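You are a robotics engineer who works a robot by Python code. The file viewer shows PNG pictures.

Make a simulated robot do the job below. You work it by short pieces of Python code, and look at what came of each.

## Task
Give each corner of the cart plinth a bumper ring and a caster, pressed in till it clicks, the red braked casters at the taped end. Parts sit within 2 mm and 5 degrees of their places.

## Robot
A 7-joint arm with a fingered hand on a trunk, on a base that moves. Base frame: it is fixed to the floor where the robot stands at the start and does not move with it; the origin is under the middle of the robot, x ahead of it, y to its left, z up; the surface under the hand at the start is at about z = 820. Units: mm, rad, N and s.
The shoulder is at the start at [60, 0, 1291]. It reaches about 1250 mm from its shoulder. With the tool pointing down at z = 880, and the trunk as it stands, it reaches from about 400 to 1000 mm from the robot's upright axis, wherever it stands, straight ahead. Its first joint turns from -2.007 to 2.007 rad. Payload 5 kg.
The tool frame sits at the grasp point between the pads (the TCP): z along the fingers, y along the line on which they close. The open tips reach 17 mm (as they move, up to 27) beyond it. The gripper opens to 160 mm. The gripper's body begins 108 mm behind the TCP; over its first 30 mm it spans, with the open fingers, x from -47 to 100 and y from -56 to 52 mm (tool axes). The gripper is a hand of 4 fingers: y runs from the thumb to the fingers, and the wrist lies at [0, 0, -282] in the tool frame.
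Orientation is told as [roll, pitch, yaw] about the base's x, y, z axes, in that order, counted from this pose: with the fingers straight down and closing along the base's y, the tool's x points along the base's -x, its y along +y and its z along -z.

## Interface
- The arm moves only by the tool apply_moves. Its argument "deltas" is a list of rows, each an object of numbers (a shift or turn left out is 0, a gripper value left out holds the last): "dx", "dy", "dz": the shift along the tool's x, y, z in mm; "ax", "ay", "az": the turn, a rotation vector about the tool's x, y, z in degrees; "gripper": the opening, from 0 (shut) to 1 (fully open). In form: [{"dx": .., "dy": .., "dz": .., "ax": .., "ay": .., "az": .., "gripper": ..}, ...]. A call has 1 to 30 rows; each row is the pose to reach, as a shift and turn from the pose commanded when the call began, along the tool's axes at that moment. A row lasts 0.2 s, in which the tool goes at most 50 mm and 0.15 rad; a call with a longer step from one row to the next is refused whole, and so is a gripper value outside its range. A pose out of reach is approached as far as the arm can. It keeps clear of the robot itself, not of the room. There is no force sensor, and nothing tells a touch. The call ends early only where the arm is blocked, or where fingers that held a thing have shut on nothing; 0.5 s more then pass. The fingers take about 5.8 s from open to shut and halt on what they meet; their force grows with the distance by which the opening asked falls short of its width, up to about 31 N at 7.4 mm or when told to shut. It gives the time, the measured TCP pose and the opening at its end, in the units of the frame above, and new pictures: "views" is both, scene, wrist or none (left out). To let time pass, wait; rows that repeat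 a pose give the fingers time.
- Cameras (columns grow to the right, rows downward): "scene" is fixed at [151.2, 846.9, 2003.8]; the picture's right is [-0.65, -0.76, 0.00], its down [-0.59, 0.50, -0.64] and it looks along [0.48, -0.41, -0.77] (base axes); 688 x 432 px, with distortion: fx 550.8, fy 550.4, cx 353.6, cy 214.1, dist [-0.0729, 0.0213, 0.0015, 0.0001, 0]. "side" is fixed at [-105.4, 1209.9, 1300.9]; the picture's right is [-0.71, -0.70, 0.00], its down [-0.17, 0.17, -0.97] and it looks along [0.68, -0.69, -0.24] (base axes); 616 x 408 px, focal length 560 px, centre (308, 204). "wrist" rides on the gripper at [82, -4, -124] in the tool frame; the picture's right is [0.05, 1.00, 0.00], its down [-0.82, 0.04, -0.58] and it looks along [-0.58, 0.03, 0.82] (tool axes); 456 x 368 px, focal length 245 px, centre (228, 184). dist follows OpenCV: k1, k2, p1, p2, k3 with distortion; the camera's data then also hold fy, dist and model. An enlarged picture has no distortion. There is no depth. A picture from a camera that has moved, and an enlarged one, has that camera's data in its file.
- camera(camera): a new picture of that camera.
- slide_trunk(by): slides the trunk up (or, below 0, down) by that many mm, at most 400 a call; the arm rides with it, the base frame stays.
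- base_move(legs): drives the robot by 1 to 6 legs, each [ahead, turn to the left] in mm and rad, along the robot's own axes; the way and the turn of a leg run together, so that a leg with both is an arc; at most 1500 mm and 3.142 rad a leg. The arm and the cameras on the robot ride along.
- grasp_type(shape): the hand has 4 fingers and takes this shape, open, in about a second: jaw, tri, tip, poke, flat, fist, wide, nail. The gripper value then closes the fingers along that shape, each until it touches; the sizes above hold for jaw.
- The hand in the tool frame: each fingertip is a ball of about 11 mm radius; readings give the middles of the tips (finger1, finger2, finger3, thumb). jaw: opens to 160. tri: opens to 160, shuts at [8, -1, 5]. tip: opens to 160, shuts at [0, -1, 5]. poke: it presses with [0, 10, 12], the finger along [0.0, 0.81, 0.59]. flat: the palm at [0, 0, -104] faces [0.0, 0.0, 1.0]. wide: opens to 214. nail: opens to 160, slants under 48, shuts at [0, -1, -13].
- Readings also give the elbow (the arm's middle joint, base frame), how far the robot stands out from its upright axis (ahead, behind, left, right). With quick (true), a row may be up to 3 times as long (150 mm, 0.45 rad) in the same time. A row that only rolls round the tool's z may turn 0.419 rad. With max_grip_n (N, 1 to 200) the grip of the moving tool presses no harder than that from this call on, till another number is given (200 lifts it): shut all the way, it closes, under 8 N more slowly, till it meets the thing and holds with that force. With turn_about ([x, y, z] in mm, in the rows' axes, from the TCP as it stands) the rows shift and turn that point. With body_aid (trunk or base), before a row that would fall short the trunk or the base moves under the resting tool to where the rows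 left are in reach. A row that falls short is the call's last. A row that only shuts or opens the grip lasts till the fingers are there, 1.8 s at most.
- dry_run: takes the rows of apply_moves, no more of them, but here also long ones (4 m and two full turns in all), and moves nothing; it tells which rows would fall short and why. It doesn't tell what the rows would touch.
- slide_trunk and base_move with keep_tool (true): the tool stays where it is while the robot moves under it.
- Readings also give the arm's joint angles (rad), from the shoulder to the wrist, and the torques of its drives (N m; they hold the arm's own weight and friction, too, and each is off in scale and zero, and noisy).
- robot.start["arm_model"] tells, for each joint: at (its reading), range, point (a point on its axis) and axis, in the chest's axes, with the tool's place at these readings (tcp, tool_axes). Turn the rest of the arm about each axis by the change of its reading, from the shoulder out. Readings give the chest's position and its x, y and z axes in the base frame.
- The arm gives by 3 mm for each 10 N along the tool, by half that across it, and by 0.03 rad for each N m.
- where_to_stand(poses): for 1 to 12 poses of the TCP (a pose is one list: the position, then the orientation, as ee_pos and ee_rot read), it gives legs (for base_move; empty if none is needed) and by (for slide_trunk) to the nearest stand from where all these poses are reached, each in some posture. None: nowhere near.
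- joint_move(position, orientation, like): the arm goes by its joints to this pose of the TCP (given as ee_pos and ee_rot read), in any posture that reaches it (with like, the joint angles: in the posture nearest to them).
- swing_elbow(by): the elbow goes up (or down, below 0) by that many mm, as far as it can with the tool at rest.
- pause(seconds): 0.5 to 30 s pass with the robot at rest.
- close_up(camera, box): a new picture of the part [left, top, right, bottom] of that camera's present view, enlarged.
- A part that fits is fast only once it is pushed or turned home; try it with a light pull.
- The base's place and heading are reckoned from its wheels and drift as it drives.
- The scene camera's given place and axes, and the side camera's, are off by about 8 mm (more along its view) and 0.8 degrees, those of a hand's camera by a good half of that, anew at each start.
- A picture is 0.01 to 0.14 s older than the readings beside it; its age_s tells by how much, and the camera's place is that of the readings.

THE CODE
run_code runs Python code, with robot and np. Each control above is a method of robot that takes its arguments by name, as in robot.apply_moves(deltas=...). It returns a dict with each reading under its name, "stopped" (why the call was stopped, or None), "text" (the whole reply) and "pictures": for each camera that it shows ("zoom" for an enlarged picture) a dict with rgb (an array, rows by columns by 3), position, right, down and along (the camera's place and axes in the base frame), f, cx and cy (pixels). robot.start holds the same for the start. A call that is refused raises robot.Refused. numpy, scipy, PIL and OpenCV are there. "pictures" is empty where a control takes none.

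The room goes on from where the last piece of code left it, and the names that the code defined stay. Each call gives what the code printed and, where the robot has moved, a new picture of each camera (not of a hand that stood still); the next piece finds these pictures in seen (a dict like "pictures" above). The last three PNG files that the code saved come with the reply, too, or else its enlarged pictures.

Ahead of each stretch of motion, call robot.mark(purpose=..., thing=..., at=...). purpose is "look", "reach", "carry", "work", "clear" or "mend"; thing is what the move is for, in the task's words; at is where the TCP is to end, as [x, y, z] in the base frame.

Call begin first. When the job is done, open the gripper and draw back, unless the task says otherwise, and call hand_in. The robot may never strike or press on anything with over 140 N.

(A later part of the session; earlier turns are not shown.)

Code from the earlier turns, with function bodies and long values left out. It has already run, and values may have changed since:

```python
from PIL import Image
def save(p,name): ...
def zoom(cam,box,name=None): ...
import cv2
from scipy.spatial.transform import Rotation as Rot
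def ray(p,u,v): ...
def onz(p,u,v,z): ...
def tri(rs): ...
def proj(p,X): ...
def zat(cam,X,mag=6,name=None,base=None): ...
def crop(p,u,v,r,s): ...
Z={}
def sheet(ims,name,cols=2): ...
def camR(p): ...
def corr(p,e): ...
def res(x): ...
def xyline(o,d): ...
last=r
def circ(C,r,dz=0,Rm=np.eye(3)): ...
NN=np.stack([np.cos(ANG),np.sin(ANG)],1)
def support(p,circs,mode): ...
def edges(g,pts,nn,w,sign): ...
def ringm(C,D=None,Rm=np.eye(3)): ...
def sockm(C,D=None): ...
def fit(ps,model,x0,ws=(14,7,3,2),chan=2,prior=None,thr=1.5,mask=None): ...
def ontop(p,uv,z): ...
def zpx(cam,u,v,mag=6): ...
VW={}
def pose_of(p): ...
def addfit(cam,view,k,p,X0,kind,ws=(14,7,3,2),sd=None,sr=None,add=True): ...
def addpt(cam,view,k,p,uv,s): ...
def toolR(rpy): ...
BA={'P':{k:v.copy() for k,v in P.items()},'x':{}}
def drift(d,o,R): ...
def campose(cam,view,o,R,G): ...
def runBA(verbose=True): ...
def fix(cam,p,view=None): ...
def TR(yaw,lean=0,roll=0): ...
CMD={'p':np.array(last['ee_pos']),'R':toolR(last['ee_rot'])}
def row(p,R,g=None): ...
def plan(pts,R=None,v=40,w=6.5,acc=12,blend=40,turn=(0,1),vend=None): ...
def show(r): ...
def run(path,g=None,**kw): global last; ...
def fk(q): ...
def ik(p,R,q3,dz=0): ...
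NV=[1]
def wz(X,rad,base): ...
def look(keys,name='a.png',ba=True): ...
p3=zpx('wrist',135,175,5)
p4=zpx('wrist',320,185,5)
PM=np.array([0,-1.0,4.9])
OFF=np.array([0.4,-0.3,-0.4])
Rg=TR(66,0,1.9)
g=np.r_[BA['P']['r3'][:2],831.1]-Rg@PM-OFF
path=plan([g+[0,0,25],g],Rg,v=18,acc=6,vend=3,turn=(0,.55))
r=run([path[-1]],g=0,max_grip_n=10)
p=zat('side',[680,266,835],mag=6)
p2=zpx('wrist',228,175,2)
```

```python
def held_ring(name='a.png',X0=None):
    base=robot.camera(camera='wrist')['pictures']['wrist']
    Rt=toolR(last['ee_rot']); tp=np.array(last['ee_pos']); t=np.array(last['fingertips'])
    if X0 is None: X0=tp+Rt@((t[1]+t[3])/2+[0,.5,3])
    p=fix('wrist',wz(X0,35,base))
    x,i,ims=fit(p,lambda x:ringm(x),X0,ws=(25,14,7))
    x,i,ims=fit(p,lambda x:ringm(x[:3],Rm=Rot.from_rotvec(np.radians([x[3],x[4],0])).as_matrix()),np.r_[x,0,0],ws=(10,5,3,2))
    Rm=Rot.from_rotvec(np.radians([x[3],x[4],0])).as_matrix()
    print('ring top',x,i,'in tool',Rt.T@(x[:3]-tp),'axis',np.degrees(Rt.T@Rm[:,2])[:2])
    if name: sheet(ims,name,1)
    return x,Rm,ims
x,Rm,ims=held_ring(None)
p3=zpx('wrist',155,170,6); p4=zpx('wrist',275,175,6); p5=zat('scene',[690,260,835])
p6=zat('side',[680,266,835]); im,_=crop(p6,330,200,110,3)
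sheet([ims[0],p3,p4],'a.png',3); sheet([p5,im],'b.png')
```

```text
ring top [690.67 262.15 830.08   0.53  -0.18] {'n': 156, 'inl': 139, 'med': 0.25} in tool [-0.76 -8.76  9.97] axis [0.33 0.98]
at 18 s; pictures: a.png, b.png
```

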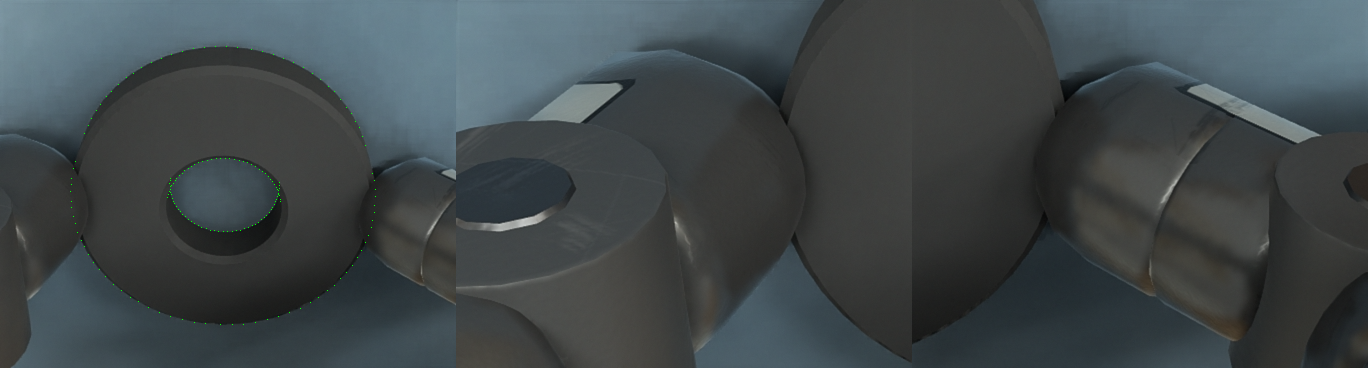

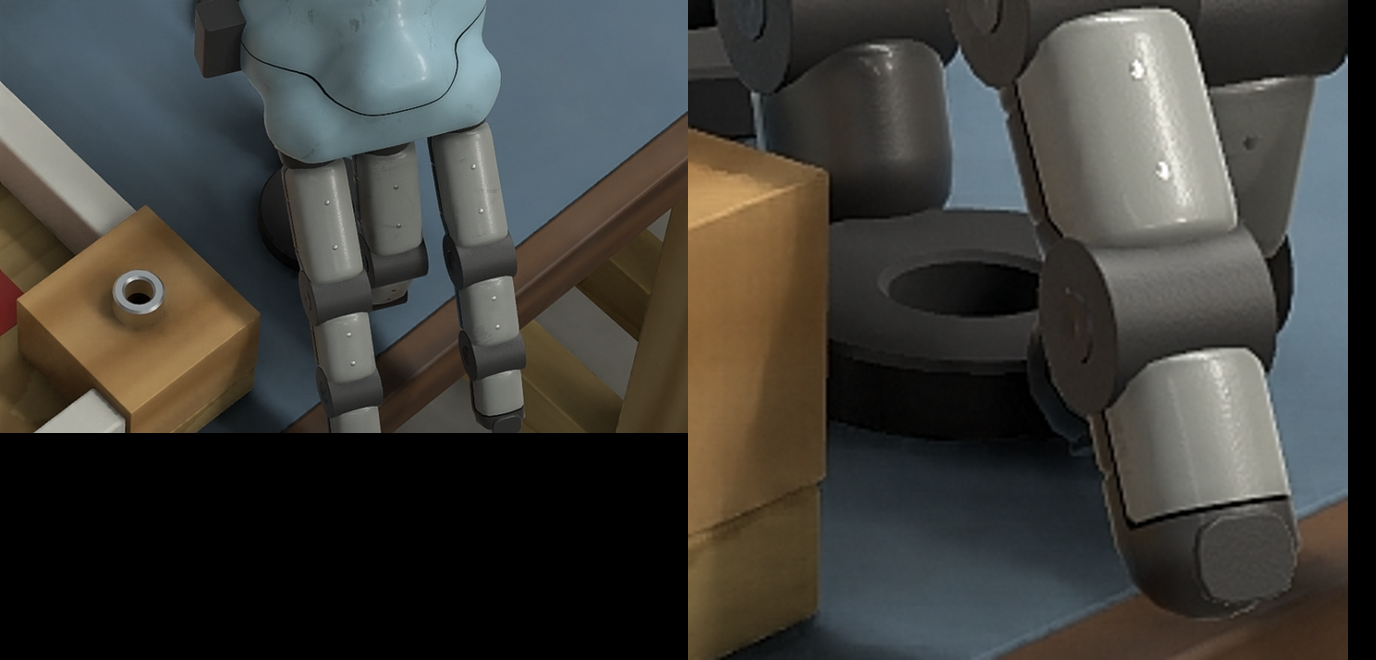

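```python
robot.mark(purpose='carry',thing='bumper ring',at=[683,374,898])
path=plan([CMD['p']+[0,0,18]],v=8,acc=2.5,vend=6); print(len(path))
r=run(path)
x,Rm,ims=held_ring(None)
p6=zat('side',[680,266,845]); im,_=crop(p6,320,200,140,2)
sheet([ims[0],im],'a.png')
```

```text
5
t 19.3 stopped None pos [679.9, 266.0, 855.0] rot [ 1.72 -0.06 66.06] open 49.7 err [ 0.32 -0.49  0.57]
  tips [[30.7, 110.0, -4.0], [-0.3, 30.2, 5.5], [-30.0, 111.3, -3.7], [0.1, -44.1, 3.2]] 
  q [0.511, 0.869, 0.255, 2.18, -0.949, 0.236, -2.155] tq [1.02, -35.55, 3.59, -2.19, -0.16, 0.14, -0.15]
ring top [687.59 263.64 845.76   0.56   0.48] {'n': 156, 'inl': 142, 'med': 0.25} in tool [-0.95 -8.26  9.  ] axis [0.26 1.06]
at 19 s; pictures: scene, wrist, side, a.png
```

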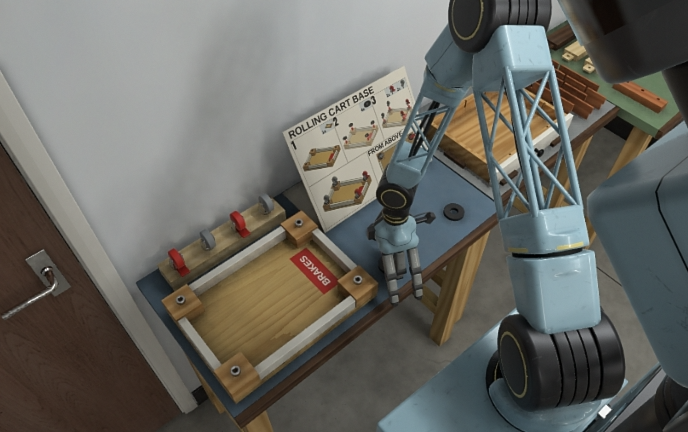

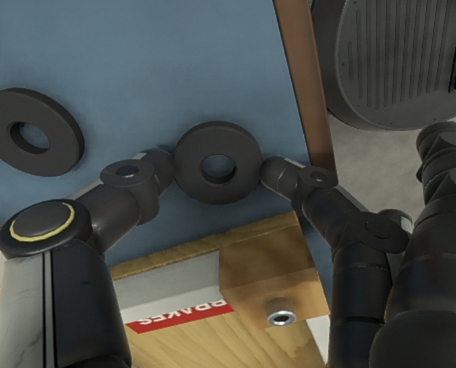

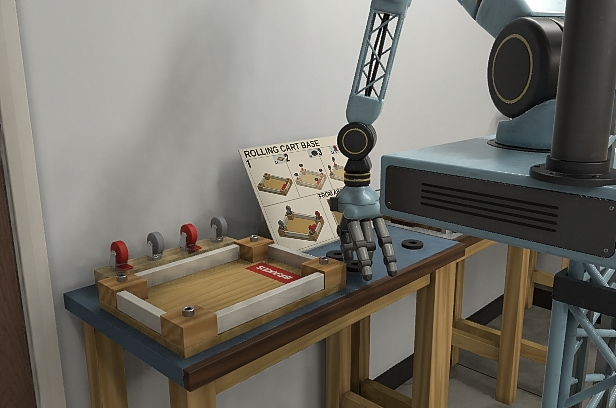

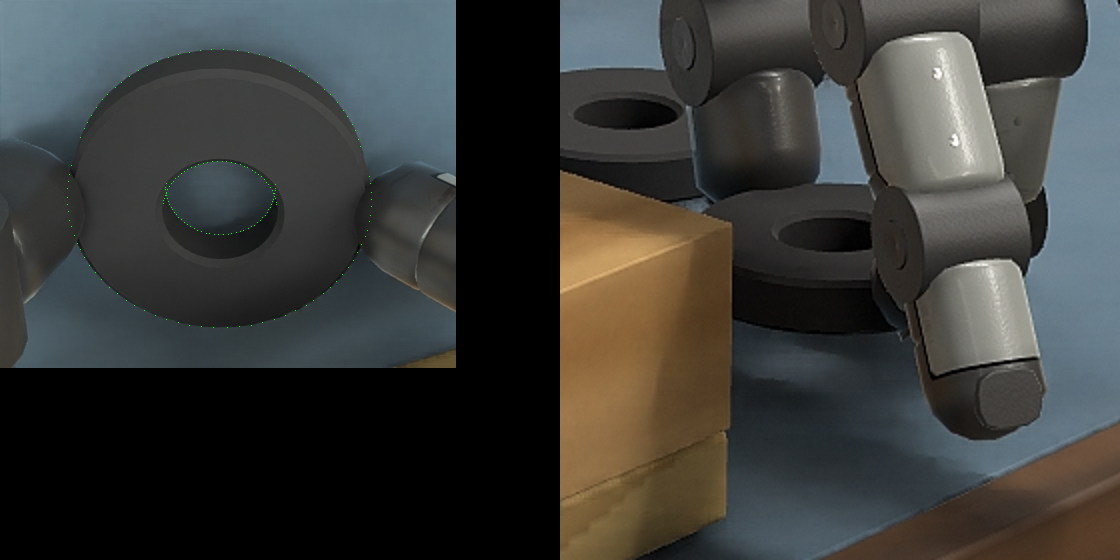

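```python
look(['sB'],None)
def in_tool(X): return toolR(last['ee_rot']).T@(np.array(X[:3])-np.array(last['ee_pos']))
x,Rm,ims=held_ring(None); hold=in_tool(x)
OFF=np.array([0.4,-0.4,0.0])
Rg=CMD['R']; g=BA['P']['sB']+[0,0,11+7]-Rg@hold-OFF
path=plan([np.r_[CMD['p'][:2],g[2]+18],g+[0,0,18],g],v=30,acc=8,blend=22,vend=4); print(len(path),g)
r=run(path)
def check_ring(k):
    x,Rm,ims=held_ring(None); s=BA['P'][k]; print('wrist: ring bottom - socket',x[:3]-11*Rm[:,2]-s)
    out=[ims[0]]
    for cam in ['side','scene']:
        p=fix(cam,zat(cam,s+[0,0,10])); im=Image.fromarray(p['rgb']); u,v=proj(p,s+[0,0,10])[0]
        im,o=crop(p,u,v,110,3); a=np.array(im)
        for cs,mode,sg in ringm(x[:3],Rm=Rm)[:1]+sockm(s):
            for uu,vv in (support(p,cs,mode)[1]-o)*3: cv2.circle(a,(int(uu),int(vv)),1,(0,255,0),-1)
        out.append(a)
    sheet(out,'a.png',3); return x,Rm
x,Rm=check_ring('sB')
```

```text
w3 sB [681.17 374.37 893.24] {'n': 179, 'inl': 121, 'med': 0.42}
  res side r3 [0.66 0.26 2.76]
cost 19.78124298039821
scene [ 3.7  -3.68  0.05] [-0.54  0.29 -0.31]
side [ 0.55  0.17 -0.63] [-0.33 -0.04  0.34]
wrist [-2.22 -1.9   3.37] [-0.15  0.26  0.02]
drift [6.33 1.64] 0.07252092793806775 scale% [-0.19] [-0.01 -0.06 -0.01]
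r1 [813.65 112.58 830.89] [0.6  0.66 0.81]
r2 [792.37 206.62 830.9 ] [0.56 0.58 0.81]
r3 [680.7  265.8  830.88] [0.6  0.53 0.81]
r4 [707.53   0.21 830.87] [0.77 0.65 0.81]
sA [912.12 378.39 889.95] [0.76 0.8  0.76]
sB [682.7  374.41 889.95] [0.71 0.59 0.75]
sC [676.61 723.53 889.95] [1.46 0.94 0.76]
sD [906.27 727.49 889.94] [1.55 1.1  0.76]
ring top [687.64 263.55 845.74   0.63   0.53] {'n': 156, 'inl': 141, 'med': 0.23} in tool [-0.89 -8.34  9.02] axis [0.3  0.98]
12 [674.59 377.26 917.24]
t 22.0 stopped None pos [674.2, 376.4, 916.9] rot [ 2.12 -0.17 65.95] open 49.7 err [-0.39 -0.86 -0.34]
  tips [[30.7, 110.0, -4.0], [-0.3, 30.2, 5.5], [-30.0, 111.3, -3.7], [0.1, -44.1, 3.2]] 
  q [0.384, 0.737, 0.36, 2.279, -0.869, 0.297, -2.007] tq [0.93, -32.96, 2.31, -3.2, -0.18, 0.15, 0.13]
ring top [682.72 375.05 907.89   0.73   0.61] {'n': 142, 'inl': 119, 'med': 0.26} in tool [-2.21 -8.66  8.7 ] axis [0.25 1.27]
wrist: ring bottom - socket [-0.09  0.78  6.94]
at 22 s; pictures: scene, wrist, side, a.png
```

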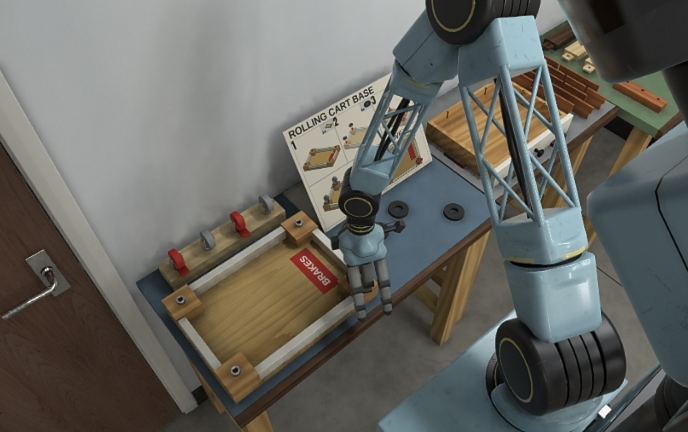

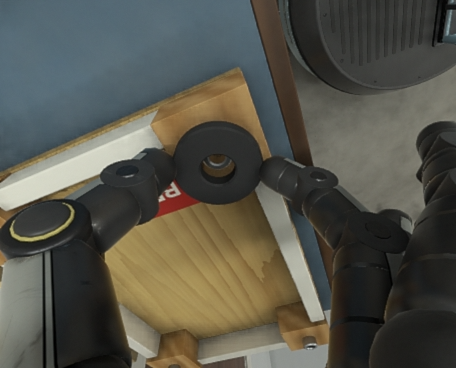

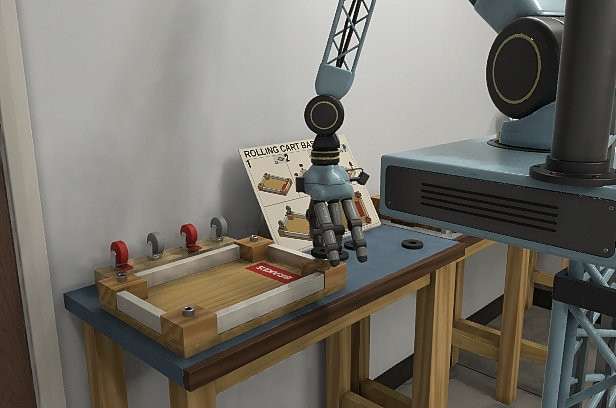

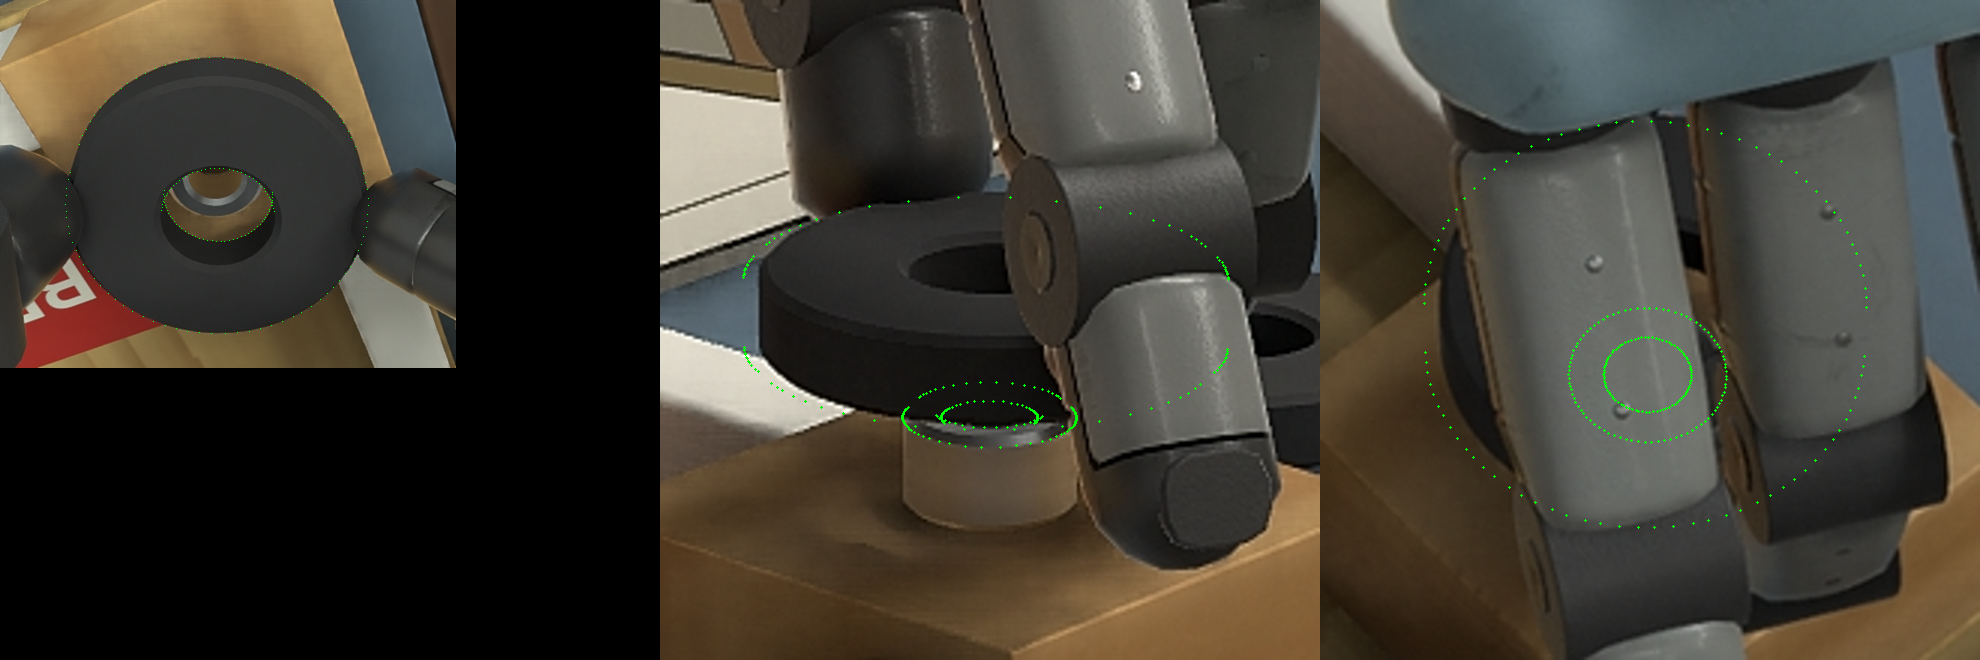

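```python
for i in range(3):
    b=robot.camera(camera='wrist'); p=b['pictures']['wrist']; print(in_tool(p['position']),np.degrees(toolR(last['ee_rot']).T@p['along']),p['position'],p['age_s'])
print(b['text'])
p=seen['wrist']; print(in_tool(p['position']),p['position'])
Rc=np.array(last['chest axes']).T; a,bb,_=fk(last['joint angles']); print(Rc@a+last['chest position'],last['ee_pos'],last['chest position'])
def rel_ring(k,x,Rm):
    s=BA['P'][k]; base=robot.camera(camera='wrist')['pictures']['wrist']
    p=fix('wrist',wz(s+[0,0,6],14,base))
    h,_=support(p,*ringm(x[:3],Rm=Rm)[1][:2]); mk=lambda pi,j,e:((e@NN.T-h).max(1)<-3)
    y,i,im1=fit(p,lambda y:sockm([y[0],y[1],s[2]]),s[:2],ws=(16,8,4,3),mask=mk)
    d1=(x[:3]-11*Rm[:,2])[:2]-y; print('wrist direct: ring - socket',d1,i)
    ps=[fix(c,zat(c,s+[0,0,10])) for c in ['side','scene']]
    y,i,im2=fit(ps,lambda y:ringm(y,Rm=Rm)[:1],x[:3],ws=(8,5,3,2),chan=0,prior=lambda y:(y-x[:3])/np.array([4,4,1.5]))
    d2=y-11*Rm[:,2]-s; print('fixed: ring - socket',d2,i)
    sheet(im1+im2,'b.png',3); return d1,d2
d1,d2=rel_ring('sB',x,Rm)
```

```text
[  80.76   -4.97 -125.31] [-33.     1.63  46.81] [ 649.9  298.4 1041.7] 0.045
[  80.76   -4.97 -125.31] [-33.     1.63  46.81] [ 649.9  298.4 1041.7] 0.045
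[  80.76   -4.97 -125.31] [-33.     1.63  46.81] [ 649.9  298.4 1041.7] 0.045
taken
[  80.76   -4.97 -125.31] [ 649.9  298.4 1041.7]
[674.58 375.5  916.79] [674.2, 376.4, 916.9] [154.2, 415.9, 1291.3]
wrist direct: ring - socket [-0.8  -0.26] {'n': 76, 'inl': 59, 'med': 0.45}
fixed: ring - socket [-0.59 -1.32  7.  ] {'n': 93, 'inl': 70, 'med': 0.26}
at 22 s; pictures: none, as the robot has not moved
```

```python
c=CMD['p']+[0.7,0.8,0]
path=[(c-[0,0,d],CMD['R']) for d in [2,5,8,11.5,15,17.3]]
r=run(path)
x,Rm=check_ring('sB')
```

```text
t 23.5 stopped None pos [675.8, 376.7, 900.7] rot [ 2.12 -0.17 65.95] open 49.7 err [ 0.51 -1.36  0.76]
  tips [[30.7, 110.0, -4.0], [-0.3, 30.2, 5.5], [-30.0, 111.3, -3.7], [0.1, -44.1, 3.2]] 
  q [0.347, 0.766, 0.318, 2.269, -0.895, 0.264, -1.979] tq [0.46, -32.95, 3.43, -3.61, -0.24, 0.14, 0.17]
ring top [683.76 376.74 890.44   0.88   0.98] {'n': 125, 'inl': 95, 'med': 0.24} in tool [-3.26 -7.63  9.99] axis [0.23 0.87]
wrist: ring bottom - socket [  0.88   2.5  -10.51]
at 23 s; pictures: scene, wrist, side, a.png
```

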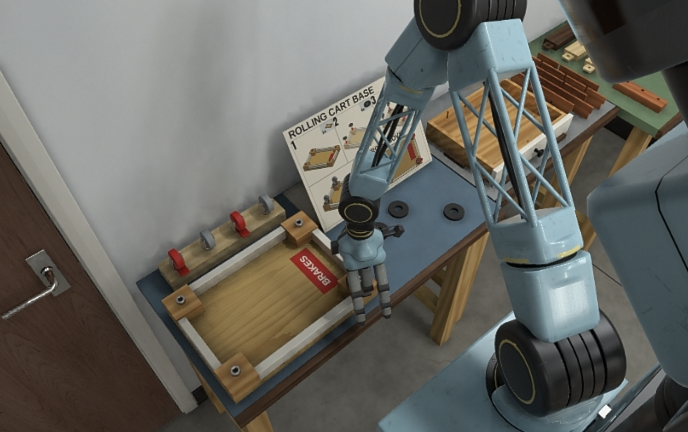

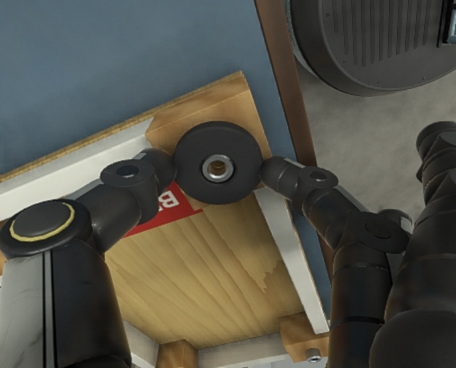

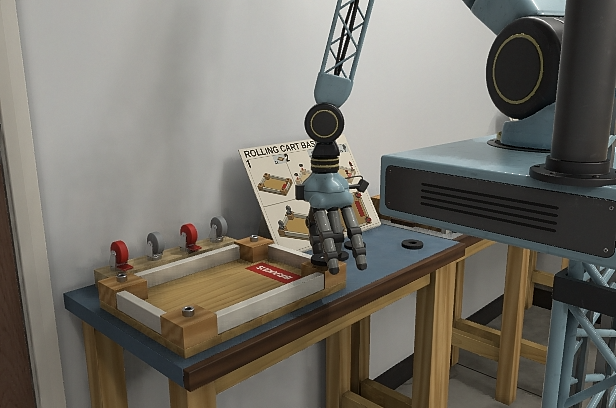

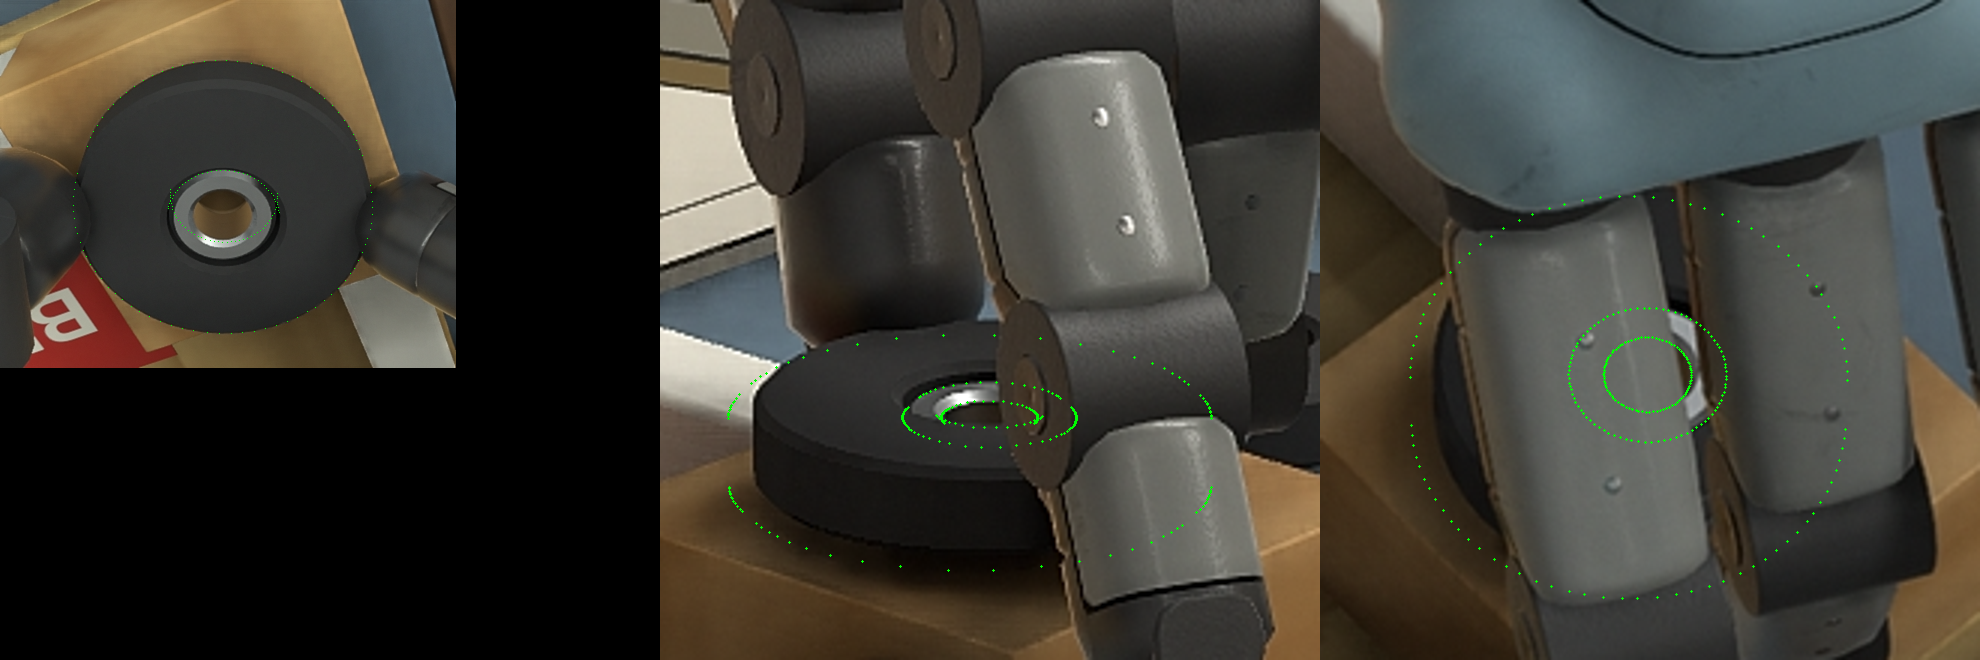

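```python
recs=[('w0',[626.7,-121.9,1125.1],np.degrees([0.002,0.001,0.001])),('w1',[775.4,277.1,1126.5],np.degrees([0.001,-0.001,-0.03])),('w2',[680.6,265.6,911.5],[0,-.06,50.02]),('w3',[679.9,266.0,855.0],[1.72,-.06,66.06])]
VW['tmp']=pose_of(seen['wrist']); recs.append(('tmp',last['ee_pos'],np.degrees(last['ee_rot'])))
M0=None
for v,pp,rr in recs:
    Rt=toolR(np.radians(rr)); o,R=VW[v]; M=Rt.T@R
    if M0 is None: M0=M
    print(v,Rt.T@(o-pp),np.degrees(Rot.from_matrix(M@M0.T).as_rotvec()))
del VW['tmp']
base=robot.camera(camera='wrist')['pictures']['wrist']
for mag in [1.5,3,3,6]:
    p=zpx('wrist',218,164,mag); Rt=toolR(last['ee_rot']); print(Rt.T@(p['position']-last['ee_pos']),np.degrees(Rot.from_matrix(Rt.T@camR(p)@M0.T).as_rotvec()),p['f'],p['cx'],p['cy'])
    p=fix('wrist',p)
    if mag<5: print(fit(p,lambda y:ringm(y,Rm=Rm)[:1],x[:3],ws=(10,5,3,2),chan=0)[:2])
    print(fit(p,sockm,x[:3]-[0,0,1],ws=(8,5,3,2))[:2])
print(last['text'])
```

```text
w0 [  80.33   -4.87 -124.83] [0. 0. 0.]
w1 [  79.58   -4.37 -124.18] [-0.09  0.1  -0.2 ]
w2 [  81.5    -5.68 -124.99] [-0.05  0.05 -0.2 ]
w3 [  82.33   -4.97 -124.79] [-0.11 -0.   -0.19]
tmp [  80.     -4.02 -123.97] [ 0.03  0.01 -0.29]
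[  80.     -4.02 -123.97] [ 0.03  0.01 -0.29] 366.8 243.0 214.0
(array([683.84, 376.88, 890.19]), {'n': 85, 'inl': 78, 'med': 0.02})
(array([684.72, 378.74, 885.39]), {'n': 180, 'inl': 113, 'med': 0.46})
[  80.     -4.02 -123.97] [ 0.03  0.01 -0.29] 733.7 258.0 244.0
(array([683.79, 376.76, 890.41]), {'n': 77, 'inl': 74, 'med': 0.22})
(array([684.08, 377.21, 888.02]), {'n': 176, 'inl': 88, 'med': 0.71})
[  80.     -4.02 -123.97] [ 0.03  0.01 -0.29] 733.7 258.0 244.0
(array([683.79, 376.77, 890.4 ]), {'n': 76, 'inl': 73, 'med': 0.02})
(array([683.98, 377.03, 888.29]), {'n': 176, 'inl': 94, 'med': 0.65})
[  80.     -4.02 -123.97] [ 0.03  0.01 -0.29] 1465.9 287.9 303.9
(array([683.42, 375.48, 890.79]), {'n': 160, 'inl': 98, 'med': 0.55})
time: 23.5
ee_pos: [675.8, 376.7, 900.7]
ee_rot: [0.037, -0.003, 1.151]
opening: 49.7
shape: tip
fingertips: [[30.7, 110.0, -4.0], [-0.3, 30.2, 5.5], [-30.0, 111.3, -3.7], [0.1, -44.1, 3.2]]
joint angles: [0.347, 0.766, 0.318, 2.269, -0.895, 0.264, -1.979]
joint torques: [0.46, -32.95, 3.43, -3.61, -0.24, 0.14, 0.17]
elbow: [568.7, 288.7, 1626.6]
joints allow a turn about the tool's z of: [6.283, -1.396]
trunk travel left (down, up): [-646.0, 344.0]
robot x, y, heading: [156.9, 420.6, -0.03]
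stands out: [613.0, 310.0, 350.0, 350.0]
chest position: [154.2, 415.9, 1291.3]
chest axes: [[0.9996, -0.0286, -0.0002], [0.0286, 0.9996, -0.0001], [0.0002, 0.0001, 1.0]]
at 23 s; pictures: 114_zoom.png, 115_zoom.png, 116_zoom.png
```

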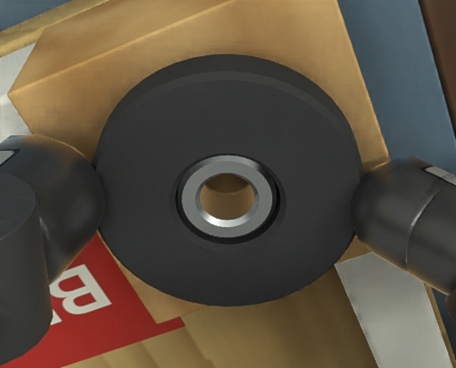

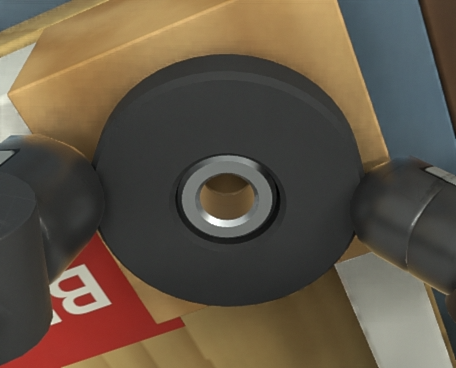

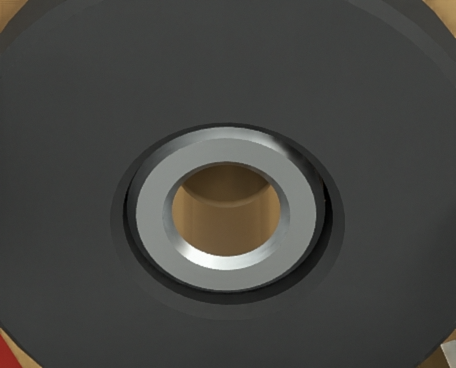

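```python
import inspect
MOUNT=np.array([81.0,-4.7,-124.6])
_pose_of=pose_of
def fuse(p):
    "fuse three noisy estimates of the wrist camera's place (free air only uses the command)"
    p=dict(p); Rt=toolR(last['ee_rot']); tp=np.array(last['ee_pos'])
    if np.linalg.norm(tp-CMD['p'])<2: tp=(tp+CMD['p']+OFF)/2
    p['position']=0.3*p['position']+0.7*(tp+Rt@MOUNT); return p
def zoom(cam,box,name=None):
    p=robot.close_up(camera=cam,box=box)['pictures']['zoom']
    if name: save(p,name)
    return fuse(p) if cam=='wrist' else p
for v,pp,rr in recs[:4]:
    o,R=VW[v]; VW[v]=(0.35*o+0.65*(np.array(pp)+toolR(np.radians(rr))@MOUNT),R)
OFF=np.array([0.3,-0.7,0.1])
c=CMD['p']-[0,0,1.3]
r=run([(c,CMD['R']),(c,CMD['R'])],g=[None,70])
robot.mark(purpose='reach',thing='second bumper ring',at=[792,207,840])
Rg=TR(50); g=np.r_[BA['P']['r2'][:2],839.9]-Rg@[0,-1,0]-OFF
path=plan([CMD['p']+[0,0,42],g+[0,0,95],g+[0,0,35]],Rg,v=36,acc=10,blend=28,turn=(.15,.9)); print(len(path))
r=run(path)
look(['r2','r1','sA'])
```

```text
t 25.3 stopped None pos [673.3, 378.2, 898.4] rot [ 2.12 -0.17 65.95] open 71.3 err [-1.99  0.14 -0.24]
  tips [[30.1, 124.1, -13.3], [0.0, 44.2, 6.9], [-30.0, 124.8, -14.0], [-0.4, -50.2, 3.6]] 
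  q [0.342, 0.77, 0.311, 2.269, -0.899, 0.258, -1.977] tq [0.35, -32.93, 2.76, -3.41, -0.23, 0.13, -0.08]
12
t 28.2 stopped None pos [791.2, 206.3, 874.7] rot [ 0.29  0.   49.9 ] open 69.8 err [-0.11 -1.66 -0.1 ]
  tips [[30.1, 125.6, -15.1], [0.0, 44.2, 6.9], [-30.5, 122.6, -13.7], [-0.4, -48.5, 3.4]] 
  q [0.618, 0.932, 0.379, 1.897, -0.731, 0.459, -2.178] tq [0.82, -39.62, 4.58, -5.96, 0.07, 0.18, -0.13]
w4 r2 [790.71 206.85 833.87] {'n': 90, 'inl': 90, 'med': 0.0}
w4 r1 [811.75 112.49 834.35] {'n': 65, 'inl': 61, 'med': 0.02}
w4 sA [910.94 378.66 892.98] {'n': 171, 'inl': 124, 'med': 0.28}
  res side r3 [0.57 0.36 2.85]
cost 21.607221198833873
scene [ 2.27 -3.89 -1.09] [-0.54  0.32 -0.23]
side [-1.98 -0.11 -1.89] [-0.34  0.03  0.38]
wrist [-1.3  -1.58  3.1 ] [-0.14  0.2   0.12]
drift [5.5  2.11] 0.01944514001142168 scale% [-0.14] [-0.02 -0.07  0.01]
r1 [812.67 113.13 831.  ] [0.57 0.58 0.78]
r2 [791.62 207.27 831.02] [0.53 0.53 0.78]
r3 [680.   266.78 831.01] [0.57 0.52 0.78]
r4 [706.19   1.   831.  ] [0.73 0.6  0.78]
sA [911.87 378.88 890.19] [0.68 0.69 0.73]
sB [682.26 375.42 890.19] [0.63 0.57 0.73]
sC [677.04 724.77 890.19] [1.25 0.9  0.73]
sD [906.94 728.19 890.19] [1.36 0.98 0.74]
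at 28 s; pictures: scene, wrist, side, a.png
```

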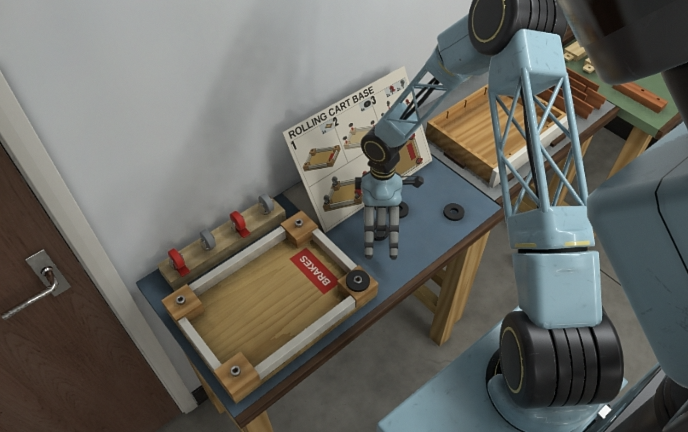

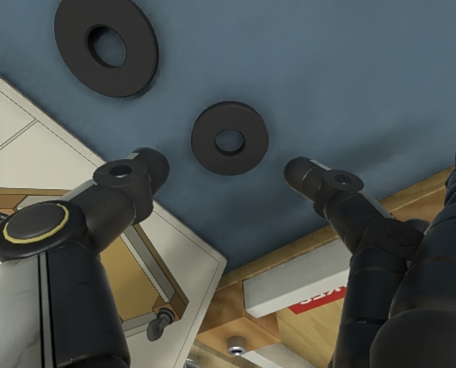

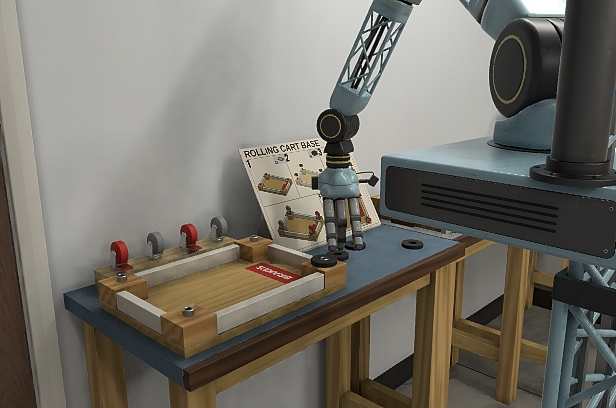

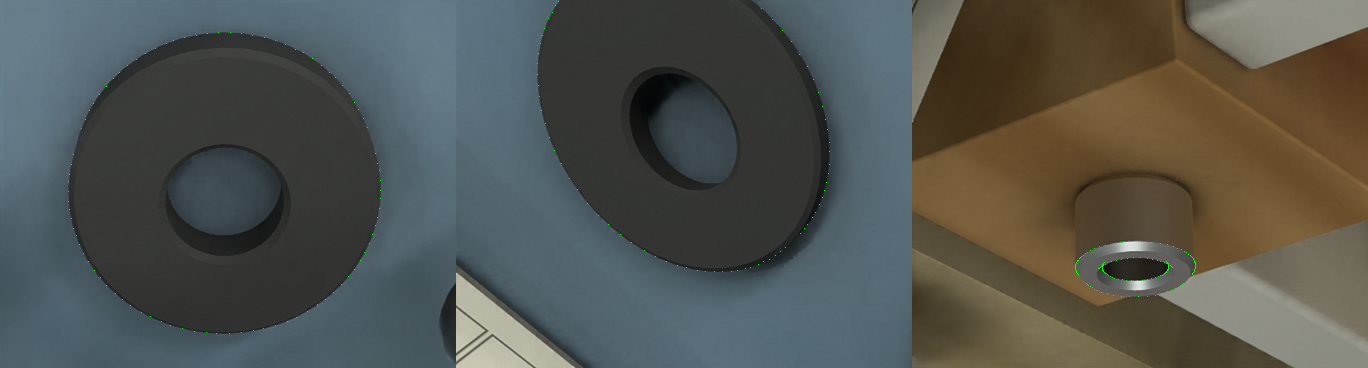

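```python
def seated(k):
    s=BA['P'][k]; ps=[fix(c,zat(c,s)) for c in ['side','scene']]
    y,i,im=fit(ps,lambda y:ringm(y[:3],Rm=Rot.from_rotvec(np.radians([y[3],y[4],0])).as_matrix())[:1],np.r_[s,0,0],ws=(8,5,3,2),chan=0)
    print('ring on',k,y[:3]-s,y[3:],i); return im
seated('sB')
OFF=np.array([0.1,-0.9,0.0])
g=np.r_[BA['P']['r2'][:2],839.7]-Rg@[0,-1,0]-OFF
path=plan([g],v=16,acc=7,vend=3)
r=run(path+[path[-1]]*2,g=[None]*(len(path)+1)+[0],max_grip_n=10)
x,Rm,ims=held_ring()
```

```text
ring on sB [-0.47 -0.14 -1.37] [0.36 0.11] {'n': 163, 'inl': 156, 'med': 0.21}
t 31.3 stopped None pos [791.8, 208.8, 838.9] rot [ 0.29  0.06 49.9 ] open 49.2 err [ 1.04 -0.02 -0.8 ]
  tips [[30.2, 112.7, -4.6], [0.6, 34.0, 5.4], [-30.3, 109.3, -1.9], [0.0, -37.3, 3.9]] 
  q [0.585, 0.988, 0.337, 1.878, -0.759, 0.412, -2.149] tq [-0.16, -41.47, 4.73, -6.88, -0.06, 0.23, 0.02]
ring top [792.72 206.24 830.64   0.7   -0.41] {'n': 155, 'inl': 140, 'med': 0.25} in tool [ 1.35 -2.4   8.25] axis [0.86 0.15]
at 31 s; pictures: scene, wrist, side, a.png
```

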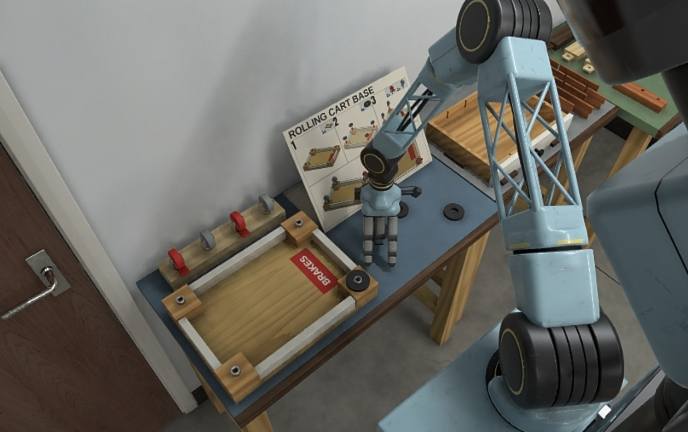

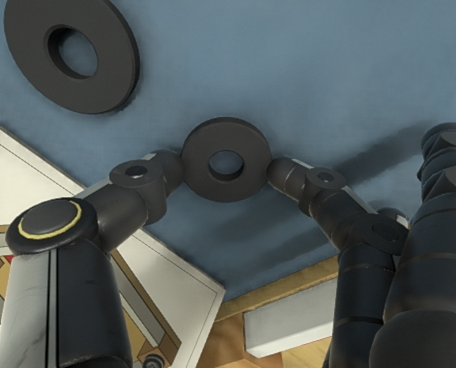

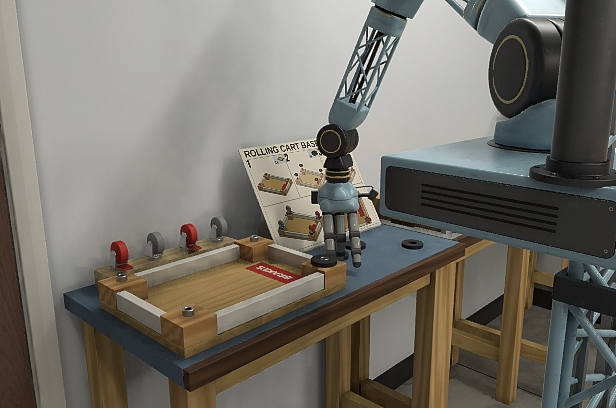

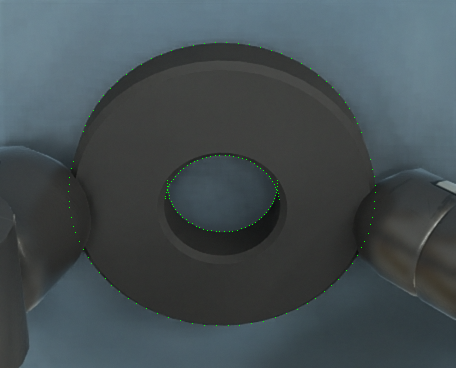

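```python
Rt=toolR(last['ee_rot']); q=fix('wrist',fuse(seen['wrist']))
for uv in [(128,170),(50,217),(324,177)]:
    o,d=ray(q,*uv); o=Rt.T@(o-last['ee_pos']); d=Rt.T@d; print(o+d*(14-o[0])/d[0])
def hold_vec(x):
    p=fuse(robot.camera(camera='wrist')['pictures']['wrist']); return toolR(last['ee_rot']).T@(np.array(x[:3])-p['position'])+MOUNT
hold=hold_vec(x); print(hold)
OFF=np.array([0.3,-0.7,-0.1])
robot.mark(purpose='carry',thing='second bumper ring',at=[911,380,897])
Rg=TR(70); g=BA['P']['sA']+[0,0,11+6]-Rg@hold-OFF
path=plan([np.r_[CMD['p'][:2],g[2]+18],g+[0,0,18],g],Rg,v=32,acc=6,blend=25,vend=4,turn=(.15,.8)); print(len(path),g)
r=run(path)
x,Rm=check_ring('sA'); d1,d2=rel_ring('sA',x,Rm)
```

```text
[ 14.   -51.61 -18.46]
[ 14.   -69.38 -53.23]
[ 14.    47.38 -17.33]
[ 0.78 -2.5   8.69]
16 [909.49 381.17 915.98]
t 34.8 stopped None pos [910.5, 381.6, 914.7] rot [-0.06 -0.11 69.84] open 49.3 err [ 1.01  0.43 -1.28]
  tips [[29.5, 94.4, 5.3], [0.6, 34.0, 5.4], [-29.9, 95.4, 4.1], [0.0, -37.3, 3.9]] 
  q [0.398, 0.986, 0.532, 1.689, -0.742, 0.677, -2.281] tq [0.83, -43.62, 7.35, -7.68, -0.17, 0.11, -0.08]
ring top [912.23 379.78 906.69   0.71  -0.92] {'n': 126, 'inl': 108, 'med': 0.27} in tool [ 1.13 -2.24  8.01] axis [0.87 0.57]
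wrist: ring bottom - socket [0.53 1.04 5.5 ]
wrist direct: ring - socket [-0.9   0.86] {'n': 77, 'inl': 50, 'med': 0.39}
fixed: ring - socket [-3.33  2.54  6.56] {'n': 85, 'inl': 55, 'med': 0.25}
at 35 s; pictures: scene, wrist, side, a.png
```

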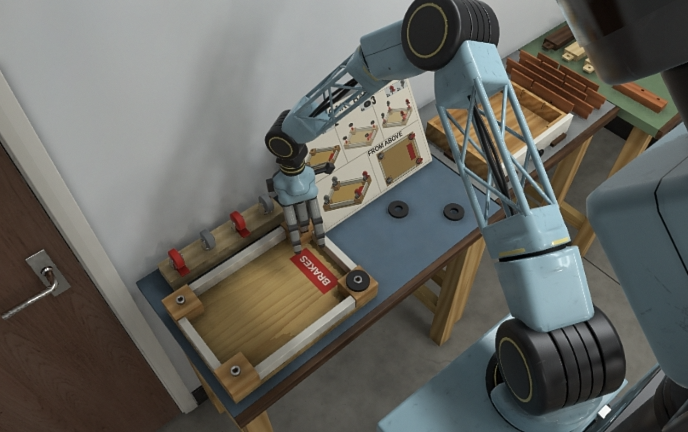

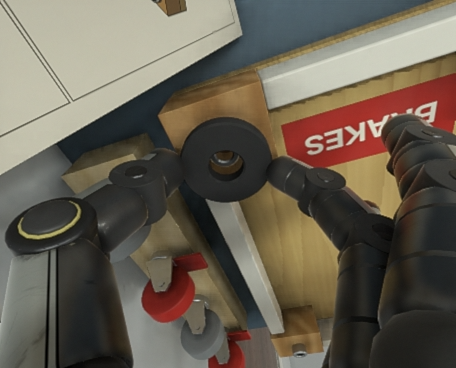

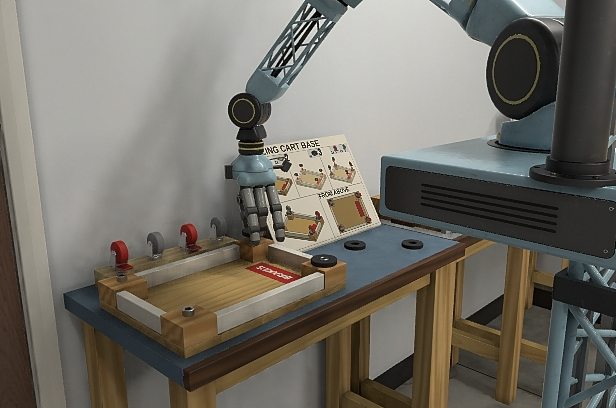

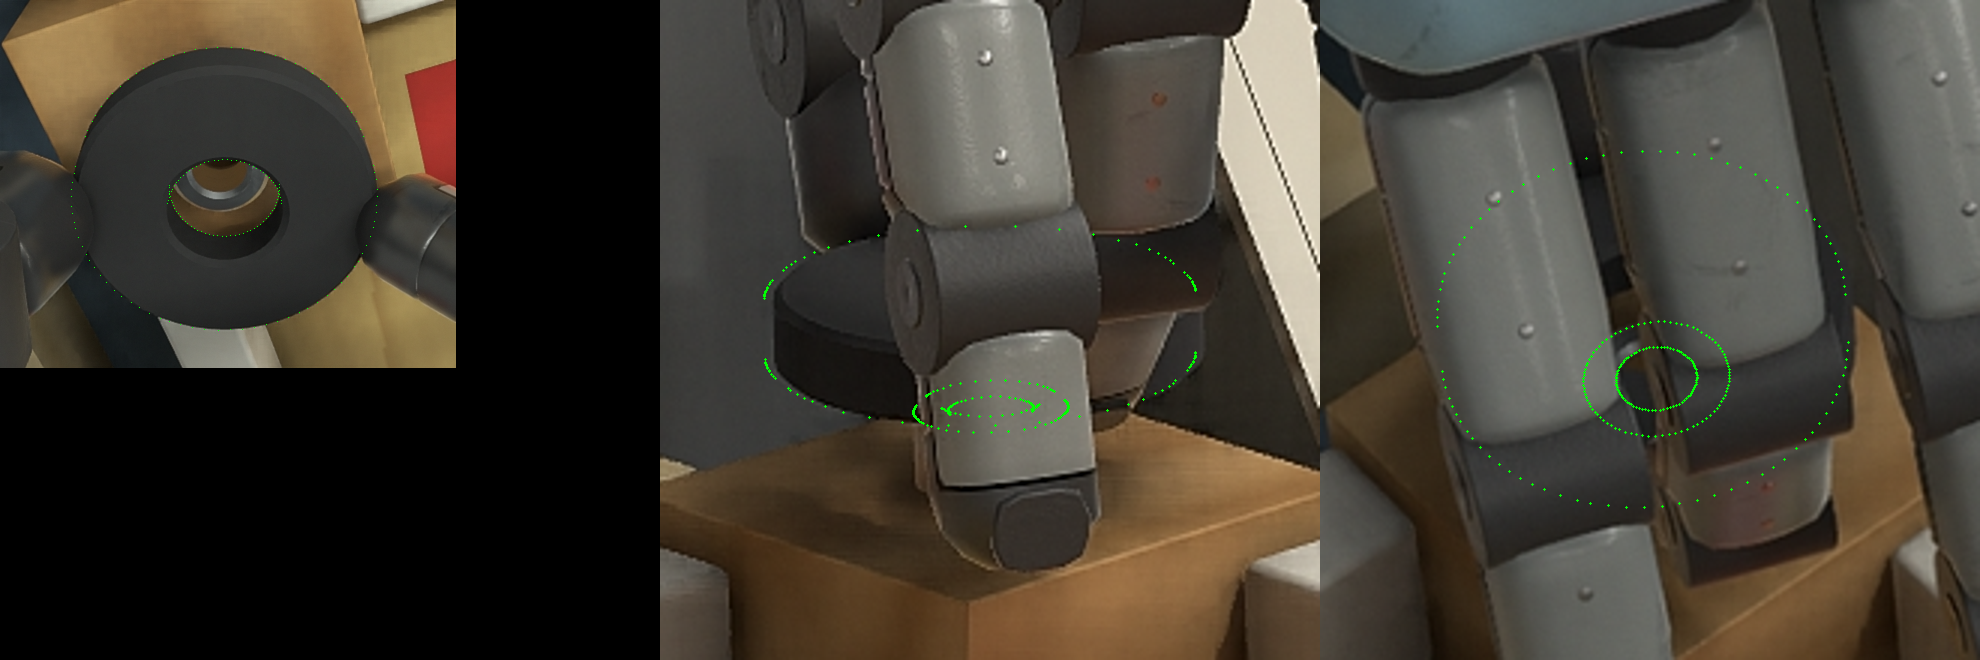

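```python
Z['wA','c3']=zpx('wrist',170,287,4); Z['wA','c2']=zpx('wrist',205,325,4)
look(['sD'],None,ba=False); VA='w%d'%NV[0]
c=CMD['p']-np.r_[d1,0]
r=run([(c-[0,0,d],CMD['R']) for d in [1.5,4.5,8,12,15.5,17.3]])
def check_on(k):
    s=BA['P'][k]; base=robot.camera(camera='wrist')['pictures']['wrist']
    p=fix('wrist',wz(s,35,base)); y,i,im=fit(p,lambda y:ringm(y[:3],Rm=Rot.from_rotvec(np.radians([y[3],y[4],0])).as_matrix())[:1],np.r_[s-[0,0,1],0,0],ws=(16,8,5,3,2),chan=0)
    print('ring - socket',y[:3]-s,y[3:],i); p2=zat('side',s); sheet([im[0],p2],'a.png')
check_on('sA')
```

```text
w5 sD [906.92 728.23 892.65] {'n': 148, 'inl': 114, 'med': 0.28}
t 36.3 stopped None pos [909.7, 380.2, 898.3] rot [-0.06 -0.11 69.84] open 49.3 err [-0.69 -0.1  -0.38]
  tips [[29.5, 94.4, 5.3], [0.6, 34.0, 5.4], [-29.9, 95.4, 4.1], [0.0, -37.3, 3.9]] 
  q [0.391, 1.011, 0.518, 1.679, -0.754, 0.66, -2.276] tq [0.87, -44.65, 6.63, -8.41, -0.46, 0.11, 0.05]
ring - socket [ 0.79 -0.73 -0.54] [ 1.42 -0.89] {'n': 72, 'inl': 72, 'med': 0.02}
at 36 s; pictures: scene, wrist, side, a.png
```

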